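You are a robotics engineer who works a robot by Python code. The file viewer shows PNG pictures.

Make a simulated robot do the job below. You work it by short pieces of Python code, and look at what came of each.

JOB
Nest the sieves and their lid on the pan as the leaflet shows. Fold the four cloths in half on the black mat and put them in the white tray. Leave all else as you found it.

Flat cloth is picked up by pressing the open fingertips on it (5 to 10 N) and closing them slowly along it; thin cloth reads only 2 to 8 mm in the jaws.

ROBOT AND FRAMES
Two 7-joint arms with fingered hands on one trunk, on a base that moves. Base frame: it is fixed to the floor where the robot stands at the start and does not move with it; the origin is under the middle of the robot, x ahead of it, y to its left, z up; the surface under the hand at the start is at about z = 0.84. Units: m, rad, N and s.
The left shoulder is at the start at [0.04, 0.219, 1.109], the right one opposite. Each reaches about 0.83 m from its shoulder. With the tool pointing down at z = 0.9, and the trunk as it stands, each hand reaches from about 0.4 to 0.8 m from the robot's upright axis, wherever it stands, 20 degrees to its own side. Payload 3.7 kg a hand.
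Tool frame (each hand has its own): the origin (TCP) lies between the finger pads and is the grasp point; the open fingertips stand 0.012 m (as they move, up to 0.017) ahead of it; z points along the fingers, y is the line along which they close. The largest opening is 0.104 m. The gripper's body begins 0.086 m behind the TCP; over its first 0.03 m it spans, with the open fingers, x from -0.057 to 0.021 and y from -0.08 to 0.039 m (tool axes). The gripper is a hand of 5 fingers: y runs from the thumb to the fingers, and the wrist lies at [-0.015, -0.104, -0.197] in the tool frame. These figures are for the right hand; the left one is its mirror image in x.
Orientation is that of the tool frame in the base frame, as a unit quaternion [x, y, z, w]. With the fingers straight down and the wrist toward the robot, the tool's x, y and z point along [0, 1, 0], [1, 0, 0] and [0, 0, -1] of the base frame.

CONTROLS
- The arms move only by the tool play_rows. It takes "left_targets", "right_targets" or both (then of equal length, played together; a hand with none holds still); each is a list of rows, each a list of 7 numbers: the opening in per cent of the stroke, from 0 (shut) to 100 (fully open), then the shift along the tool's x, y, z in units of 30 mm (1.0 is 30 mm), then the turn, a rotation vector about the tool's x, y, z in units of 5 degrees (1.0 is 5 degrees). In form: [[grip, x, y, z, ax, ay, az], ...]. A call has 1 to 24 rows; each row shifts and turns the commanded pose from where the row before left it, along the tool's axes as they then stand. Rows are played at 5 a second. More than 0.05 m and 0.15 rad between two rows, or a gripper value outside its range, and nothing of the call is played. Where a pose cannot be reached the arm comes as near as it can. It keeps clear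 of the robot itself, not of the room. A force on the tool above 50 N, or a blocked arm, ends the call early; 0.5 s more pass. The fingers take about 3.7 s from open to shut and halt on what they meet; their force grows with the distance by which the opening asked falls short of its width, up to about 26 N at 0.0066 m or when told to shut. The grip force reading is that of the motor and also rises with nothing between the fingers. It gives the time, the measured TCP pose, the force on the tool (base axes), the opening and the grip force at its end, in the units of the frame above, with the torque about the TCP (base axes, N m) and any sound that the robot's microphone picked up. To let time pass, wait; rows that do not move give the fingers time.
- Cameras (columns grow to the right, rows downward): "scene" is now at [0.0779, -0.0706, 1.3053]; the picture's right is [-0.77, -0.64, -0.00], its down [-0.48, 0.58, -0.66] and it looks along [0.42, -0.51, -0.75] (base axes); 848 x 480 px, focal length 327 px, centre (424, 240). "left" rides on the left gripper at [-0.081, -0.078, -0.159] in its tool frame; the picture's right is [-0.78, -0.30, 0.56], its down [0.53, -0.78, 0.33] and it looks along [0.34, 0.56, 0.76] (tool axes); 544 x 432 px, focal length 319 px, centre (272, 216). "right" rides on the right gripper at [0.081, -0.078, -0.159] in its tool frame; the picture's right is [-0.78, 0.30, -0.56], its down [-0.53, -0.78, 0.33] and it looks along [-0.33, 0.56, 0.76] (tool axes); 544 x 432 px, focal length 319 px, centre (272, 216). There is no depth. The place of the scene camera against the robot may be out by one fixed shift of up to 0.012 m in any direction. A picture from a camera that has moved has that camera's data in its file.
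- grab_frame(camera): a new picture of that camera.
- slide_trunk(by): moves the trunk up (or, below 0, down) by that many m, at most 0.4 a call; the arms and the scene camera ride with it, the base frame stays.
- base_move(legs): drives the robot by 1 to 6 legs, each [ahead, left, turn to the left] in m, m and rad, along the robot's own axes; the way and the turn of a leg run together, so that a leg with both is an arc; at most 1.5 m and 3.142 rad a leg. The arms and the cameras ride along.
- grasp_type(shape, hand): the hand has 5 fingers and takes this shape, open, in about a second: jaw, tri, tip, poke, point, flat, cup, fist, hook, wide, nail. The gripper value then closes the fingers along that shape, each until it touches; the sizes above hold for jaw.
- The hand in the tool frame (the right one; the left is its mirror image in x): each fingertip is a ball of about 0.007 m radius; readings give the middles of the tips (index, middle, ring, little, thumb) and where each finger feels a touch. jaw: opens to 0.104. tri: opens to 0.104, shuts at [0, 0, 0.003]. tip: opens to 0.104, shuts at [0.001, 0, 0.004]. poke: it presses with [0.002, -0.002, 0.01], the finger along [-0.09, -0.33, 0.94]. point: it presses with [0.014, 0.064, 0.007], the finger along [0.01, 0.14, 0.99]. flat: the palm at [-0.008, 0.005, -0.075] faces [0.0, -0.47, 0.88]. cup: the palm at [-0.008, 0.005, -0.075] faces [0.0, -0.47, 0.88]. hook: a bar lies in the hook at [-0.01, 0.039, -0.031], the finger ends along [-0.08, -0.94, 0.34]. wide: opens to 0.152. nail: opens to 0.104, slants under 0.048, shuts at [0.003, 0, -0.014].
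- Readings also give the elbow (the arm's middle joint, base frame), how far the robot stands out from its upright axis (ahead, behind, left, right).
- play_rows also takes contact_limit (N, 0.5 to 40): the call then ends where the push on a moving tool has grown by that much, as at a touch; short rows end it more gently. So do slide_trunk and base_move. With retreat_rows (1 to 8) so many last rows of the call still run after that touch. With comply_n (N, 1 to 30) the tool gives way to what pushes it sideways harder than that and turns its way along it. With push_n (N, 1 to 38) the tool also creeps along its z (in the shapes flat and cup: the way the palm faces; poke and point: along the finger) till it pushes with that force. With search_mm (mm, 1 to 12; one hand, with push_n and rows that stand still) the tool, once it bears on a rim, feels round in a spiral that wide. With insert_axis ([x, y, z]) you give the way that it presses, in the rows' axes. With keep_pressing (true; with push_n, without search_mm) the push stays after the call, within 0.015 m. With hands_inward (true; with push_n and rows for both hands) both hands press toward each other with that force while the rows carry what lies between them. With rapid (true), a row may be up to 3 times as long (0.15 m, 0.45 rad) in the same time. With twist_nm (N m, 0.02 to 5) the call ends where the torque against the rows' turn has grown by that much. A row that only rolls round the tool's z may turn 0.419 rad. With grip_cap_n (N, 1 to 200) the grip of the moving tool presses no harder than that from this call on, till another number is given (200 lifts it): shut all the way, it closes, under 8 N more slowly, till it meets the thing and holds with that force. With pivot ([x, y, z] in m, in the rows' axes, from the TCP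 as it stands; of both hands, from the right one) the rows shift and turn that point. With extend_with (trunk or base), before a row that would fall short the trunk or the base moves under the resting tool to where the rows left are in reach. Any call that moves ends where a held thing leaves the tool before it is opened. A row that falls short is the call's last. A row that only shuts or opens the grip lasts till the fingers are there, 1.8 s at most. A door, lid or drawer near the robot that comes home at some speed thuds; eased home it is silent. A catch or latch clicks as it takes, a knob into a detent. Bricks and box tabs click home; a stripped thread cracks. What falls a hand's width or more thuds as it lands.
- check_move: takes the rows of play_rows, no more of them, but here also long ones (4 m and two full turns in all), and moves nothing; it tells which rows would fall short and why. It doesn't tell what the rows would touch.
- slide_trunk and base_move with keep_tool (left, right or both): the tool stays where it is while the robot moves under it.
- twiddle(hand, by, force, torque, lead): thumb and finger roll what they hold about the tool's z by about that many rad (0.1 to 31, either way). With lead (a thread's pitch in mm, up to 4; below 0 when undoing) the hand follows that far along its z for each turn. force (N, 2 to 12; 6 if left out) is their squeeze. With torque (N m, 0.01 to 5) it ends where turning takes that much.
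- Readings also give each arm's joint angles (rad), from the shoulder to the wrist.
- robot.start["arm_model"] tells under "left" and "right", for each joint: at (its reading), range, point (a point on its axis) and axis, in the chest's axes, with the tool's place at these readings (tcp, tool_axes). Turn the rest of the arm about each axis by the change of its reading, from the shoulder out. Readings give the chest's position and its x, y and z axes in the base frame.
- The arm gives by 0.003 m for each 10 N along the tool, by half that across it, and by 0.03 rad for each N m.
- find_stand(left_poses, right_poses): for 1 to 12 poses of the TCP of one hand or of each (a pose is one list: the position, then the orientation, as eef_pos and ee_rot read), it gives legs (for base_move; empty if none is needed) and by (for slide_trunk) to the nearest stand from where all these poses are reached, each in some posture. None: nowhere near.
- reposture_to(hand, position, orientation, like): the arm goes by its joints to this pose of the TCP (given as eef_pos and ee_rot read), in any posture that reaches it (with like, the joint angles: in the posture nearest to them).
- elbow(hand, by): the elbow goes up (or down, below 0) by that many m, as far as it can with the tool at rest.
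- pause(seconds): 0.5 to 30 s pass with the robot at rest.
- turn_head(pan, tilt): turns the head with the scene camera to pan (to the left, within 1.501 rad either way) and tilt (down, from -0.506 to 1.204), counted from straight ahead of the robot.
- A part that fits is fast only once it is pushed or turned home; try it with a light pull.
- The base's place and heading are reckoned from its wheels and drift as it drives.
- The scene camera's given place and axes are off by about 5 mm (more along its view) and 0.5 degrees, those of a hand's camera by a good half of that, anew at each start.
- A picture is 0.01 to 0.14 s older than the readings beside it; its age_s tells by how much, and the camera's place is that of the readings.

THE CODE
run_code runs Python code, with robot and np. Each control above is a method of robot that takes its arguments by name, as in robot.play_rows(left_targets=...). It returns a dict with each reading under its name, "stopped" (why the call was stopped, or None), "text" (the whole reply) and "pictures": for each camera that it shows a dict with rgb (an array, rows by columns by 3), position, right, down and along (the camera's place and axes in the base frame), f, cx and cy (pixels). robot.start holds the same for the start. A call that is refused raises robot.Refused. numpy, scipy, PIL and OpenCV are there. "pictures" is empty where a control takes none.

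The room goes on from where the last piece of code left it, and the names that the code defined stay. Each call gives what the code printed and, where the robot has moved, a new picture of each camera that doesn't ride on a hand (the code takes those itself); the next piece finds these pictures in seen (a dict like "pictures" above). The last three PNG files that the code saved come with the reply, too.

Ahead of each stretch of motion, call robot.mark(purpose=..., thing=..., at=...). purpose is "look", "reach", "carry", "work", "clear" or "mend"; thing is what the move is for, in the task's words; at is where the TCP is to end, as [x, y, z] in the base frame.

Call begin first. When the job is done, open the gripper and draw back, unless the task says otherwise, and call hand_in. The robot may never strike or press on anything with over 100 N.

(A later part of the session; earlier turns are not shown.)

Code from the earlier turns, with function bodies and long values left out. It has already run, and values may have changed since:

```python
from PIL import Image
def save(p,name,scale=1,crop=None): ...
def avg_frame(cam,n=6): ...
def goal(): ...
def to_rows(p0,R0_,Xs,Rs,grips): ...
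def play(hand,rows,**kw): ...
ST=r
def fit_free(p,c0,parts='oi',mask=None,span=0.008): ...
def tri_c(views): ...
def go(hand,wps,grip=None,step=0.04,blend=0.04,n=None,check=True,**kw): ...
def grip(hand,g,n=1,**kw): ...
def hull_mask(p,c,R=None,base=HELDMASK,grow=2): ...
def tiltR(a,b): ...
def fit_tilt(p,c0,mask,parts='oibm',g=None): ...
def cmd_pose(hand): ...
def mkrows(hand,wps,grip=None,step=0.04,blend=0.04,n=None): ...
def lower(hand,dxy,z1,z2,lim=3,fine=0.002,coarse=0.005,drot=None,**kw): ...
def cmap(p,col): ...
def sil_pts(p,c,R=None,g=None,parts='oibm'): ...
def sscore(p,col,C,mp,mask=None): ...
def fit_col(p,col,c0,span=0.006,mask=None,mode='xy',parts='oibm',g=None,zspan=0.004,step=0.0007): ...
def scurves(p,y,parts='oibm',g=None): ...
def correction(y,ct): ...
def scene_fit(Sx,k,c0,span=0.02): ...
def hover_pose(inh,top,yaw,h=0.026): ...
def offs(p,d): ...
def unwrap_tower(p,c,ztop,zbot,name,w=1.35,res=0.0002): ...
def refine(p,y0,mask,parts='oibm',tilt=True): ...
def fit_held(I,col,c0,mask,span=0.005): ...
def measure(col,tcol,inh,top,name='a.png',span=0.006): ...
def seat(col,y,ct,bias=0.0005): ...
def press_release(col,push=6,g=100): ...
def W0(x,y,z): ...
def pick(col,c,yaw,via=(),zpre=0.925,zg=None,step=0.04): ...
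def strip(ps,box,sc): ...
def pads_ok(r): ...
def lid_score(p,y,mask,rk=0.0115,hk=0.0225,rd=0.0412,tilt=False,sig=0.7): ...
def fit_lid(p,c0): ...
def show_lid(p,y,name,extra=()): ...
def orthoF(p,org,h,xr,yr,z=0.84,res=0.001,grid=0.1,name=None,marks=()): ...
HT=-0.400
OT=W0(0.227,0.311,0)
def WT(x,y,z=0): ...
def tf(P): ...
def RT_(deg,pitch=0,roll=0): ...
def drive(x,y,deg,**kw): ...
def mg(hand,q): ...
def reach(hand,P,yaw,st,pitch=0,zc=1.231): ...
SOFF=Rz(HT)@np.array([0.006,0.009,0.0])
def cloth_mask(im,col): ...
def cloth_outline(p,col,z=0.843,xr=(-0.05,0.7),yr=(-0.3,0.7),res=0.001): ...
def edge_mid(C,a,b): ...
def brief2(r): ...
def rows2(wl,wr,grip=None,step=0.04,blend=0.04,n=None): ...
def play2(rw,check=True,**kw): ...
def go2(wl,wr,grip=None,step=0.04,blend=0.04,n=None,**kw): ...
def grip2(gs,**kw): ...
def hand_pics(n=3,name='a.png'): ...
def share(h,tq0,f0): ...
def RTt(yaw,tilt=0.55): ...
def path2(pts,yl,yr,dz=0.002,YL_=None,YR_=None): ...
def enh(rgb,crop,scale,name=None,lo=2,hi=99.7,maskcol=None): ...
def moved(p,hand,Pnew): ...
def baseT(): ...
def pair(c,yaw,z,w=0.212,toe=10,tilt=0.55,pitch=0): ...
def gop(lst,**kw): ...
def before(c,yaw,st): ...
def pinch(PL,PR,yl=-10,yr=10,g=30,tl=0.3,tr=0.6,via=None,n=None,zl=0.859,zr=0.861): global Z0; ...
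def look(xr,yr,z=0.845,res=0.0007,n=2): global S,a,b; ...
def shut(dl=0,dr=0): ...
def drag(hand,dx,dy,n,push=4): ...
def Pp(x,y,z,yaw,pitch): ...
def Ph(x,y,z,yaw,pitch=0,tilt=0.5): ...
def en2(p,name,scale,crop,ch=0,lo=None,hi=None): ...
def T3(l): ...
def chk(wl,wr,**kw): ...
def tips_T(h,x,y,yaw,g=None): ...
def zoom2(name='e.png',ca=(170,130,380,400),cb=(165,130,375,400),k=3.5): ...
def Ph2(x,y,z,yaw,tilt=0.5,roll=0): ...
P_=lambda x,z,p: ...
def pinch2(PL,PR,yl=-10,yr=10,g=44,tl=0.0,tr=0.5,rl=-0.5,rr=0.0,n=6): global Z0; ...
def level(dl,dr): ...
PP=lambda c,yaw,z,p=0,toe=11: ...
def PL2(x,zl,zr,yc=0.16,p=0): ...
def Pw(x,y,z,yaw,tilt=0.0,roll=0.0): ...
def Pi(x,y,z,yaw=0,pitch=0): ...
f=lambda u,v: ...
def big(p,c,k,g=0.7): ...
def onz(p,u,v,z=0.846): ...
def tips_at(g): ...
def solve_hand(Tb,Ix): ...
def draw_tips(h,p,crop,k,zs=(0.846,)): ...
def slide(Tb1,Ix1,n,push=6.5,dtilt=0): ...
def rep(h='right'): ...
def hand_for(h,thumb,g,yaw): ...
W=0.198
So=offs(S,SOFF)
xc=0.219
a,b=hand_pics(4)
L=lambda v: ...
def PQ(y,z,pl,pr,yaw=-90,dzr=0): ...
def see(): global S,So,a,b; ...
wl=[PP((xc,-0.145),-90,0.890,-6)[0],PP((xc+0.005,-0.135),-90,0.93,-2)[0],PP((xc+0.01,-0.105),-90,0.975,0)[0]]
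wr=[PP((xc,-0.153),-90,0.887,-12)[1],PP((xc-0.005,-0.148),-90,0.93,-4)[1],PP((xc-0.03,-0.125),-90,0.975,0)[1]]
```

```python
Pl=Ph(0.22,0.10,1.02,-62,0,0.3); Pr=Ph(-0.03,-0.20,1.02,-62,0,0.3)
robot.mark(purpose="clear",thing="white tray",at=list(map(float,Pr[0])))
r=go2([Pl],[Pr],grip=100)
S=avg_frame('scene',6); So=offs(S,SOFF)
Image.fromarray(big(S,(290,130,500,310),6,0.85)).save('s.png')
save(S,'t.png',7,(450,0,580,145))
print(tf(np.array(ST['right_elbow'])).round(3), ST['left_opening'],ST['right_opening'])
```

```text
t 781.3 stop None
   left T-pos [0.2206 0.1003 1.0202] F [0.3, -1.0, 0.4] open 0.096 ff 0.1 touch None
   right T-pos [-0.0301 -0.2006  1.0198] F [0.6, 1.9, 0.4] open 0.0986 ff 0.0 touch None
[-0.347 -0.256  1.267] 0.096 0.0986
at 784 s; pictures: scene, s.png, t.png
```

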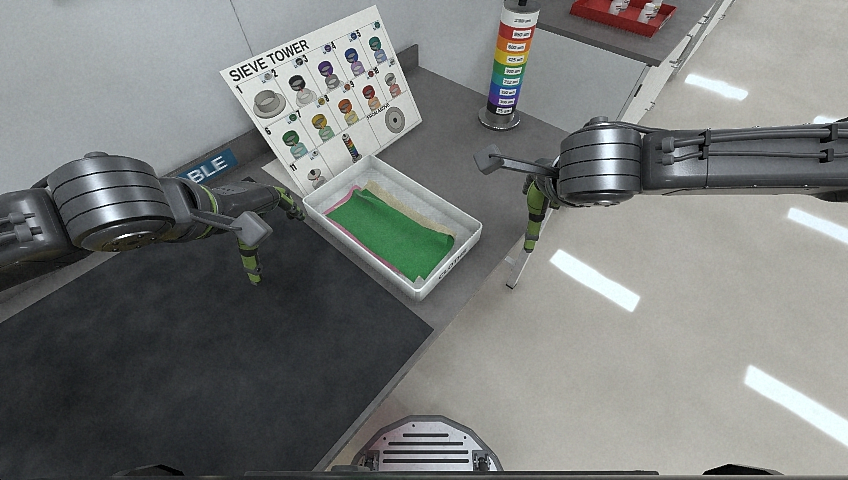

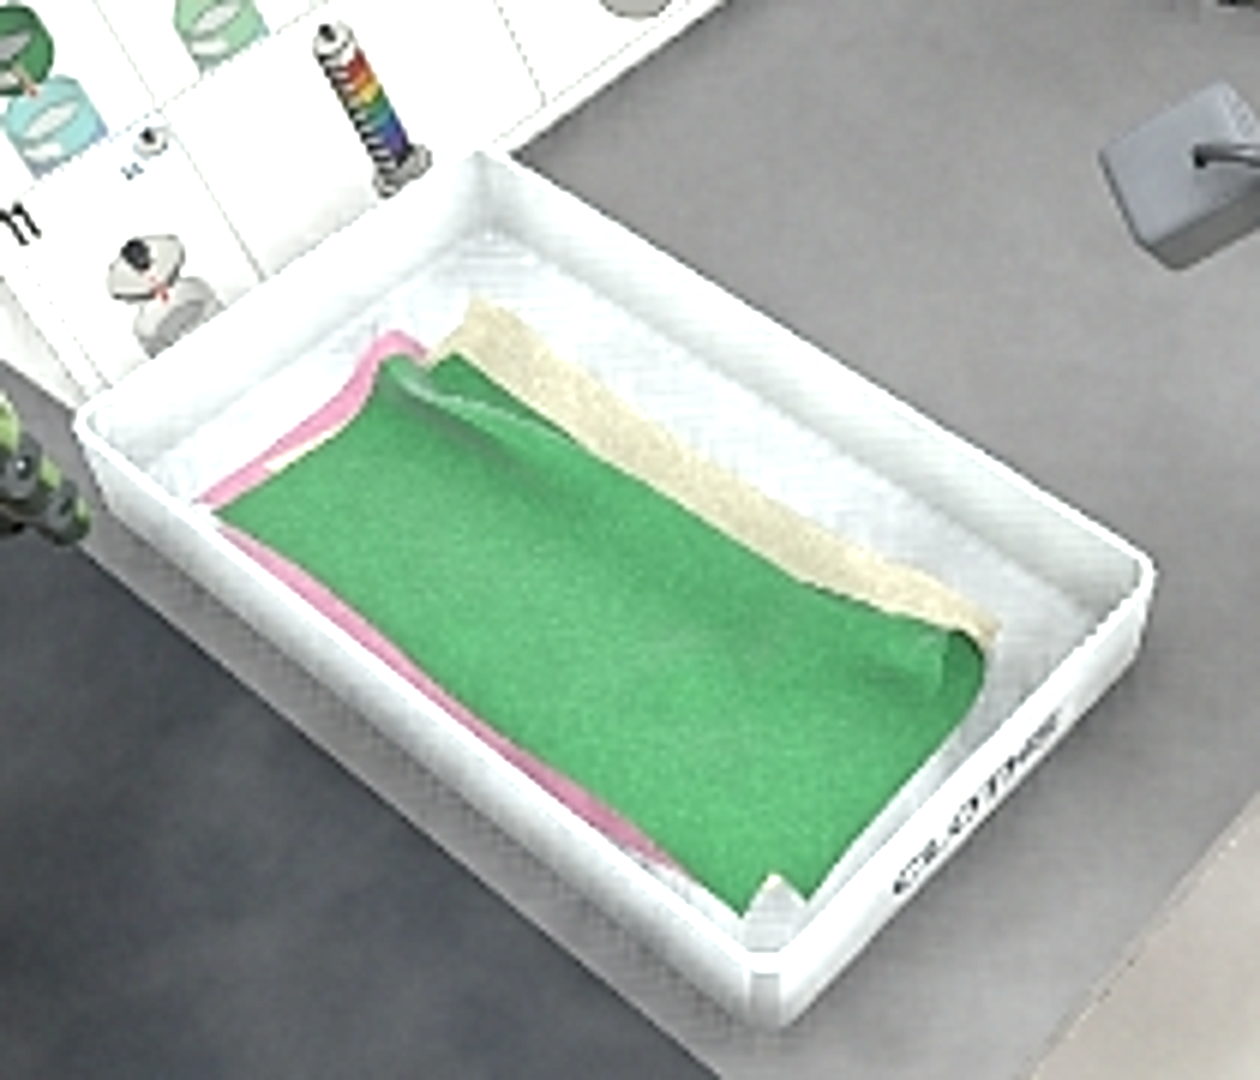

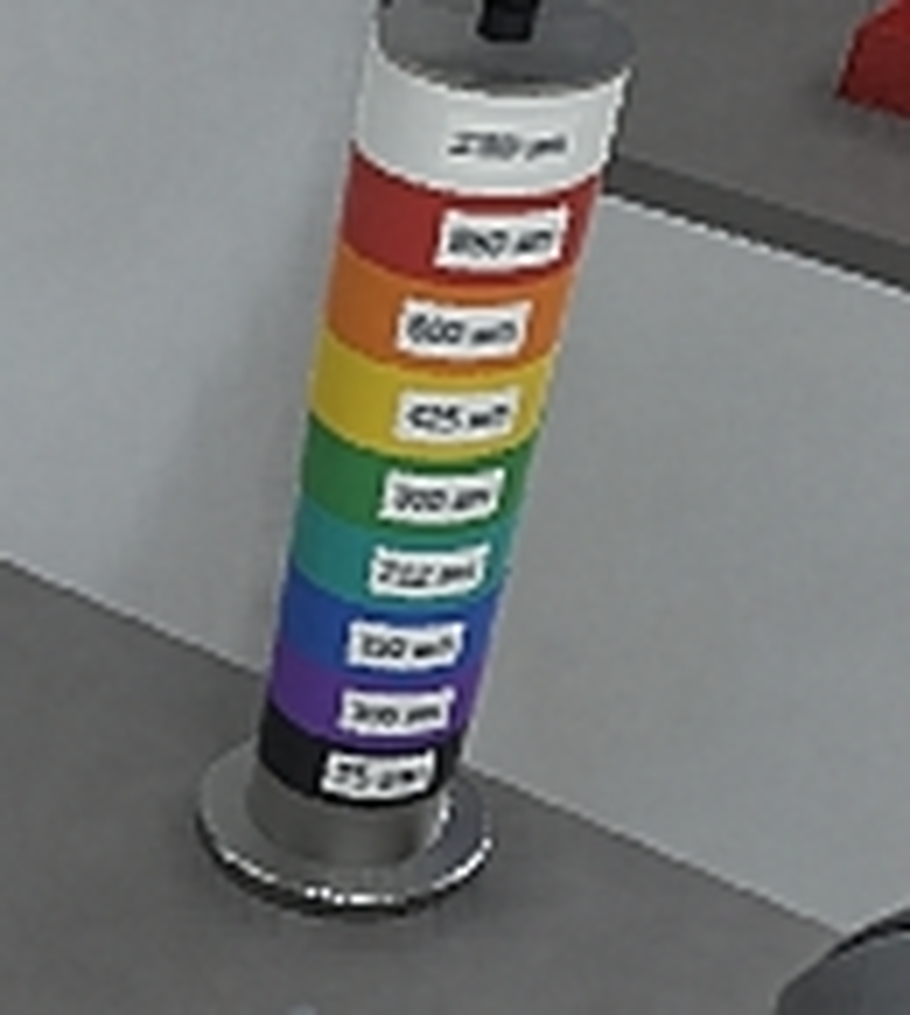

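Request:
hand_in()

```text
Handed in.
```

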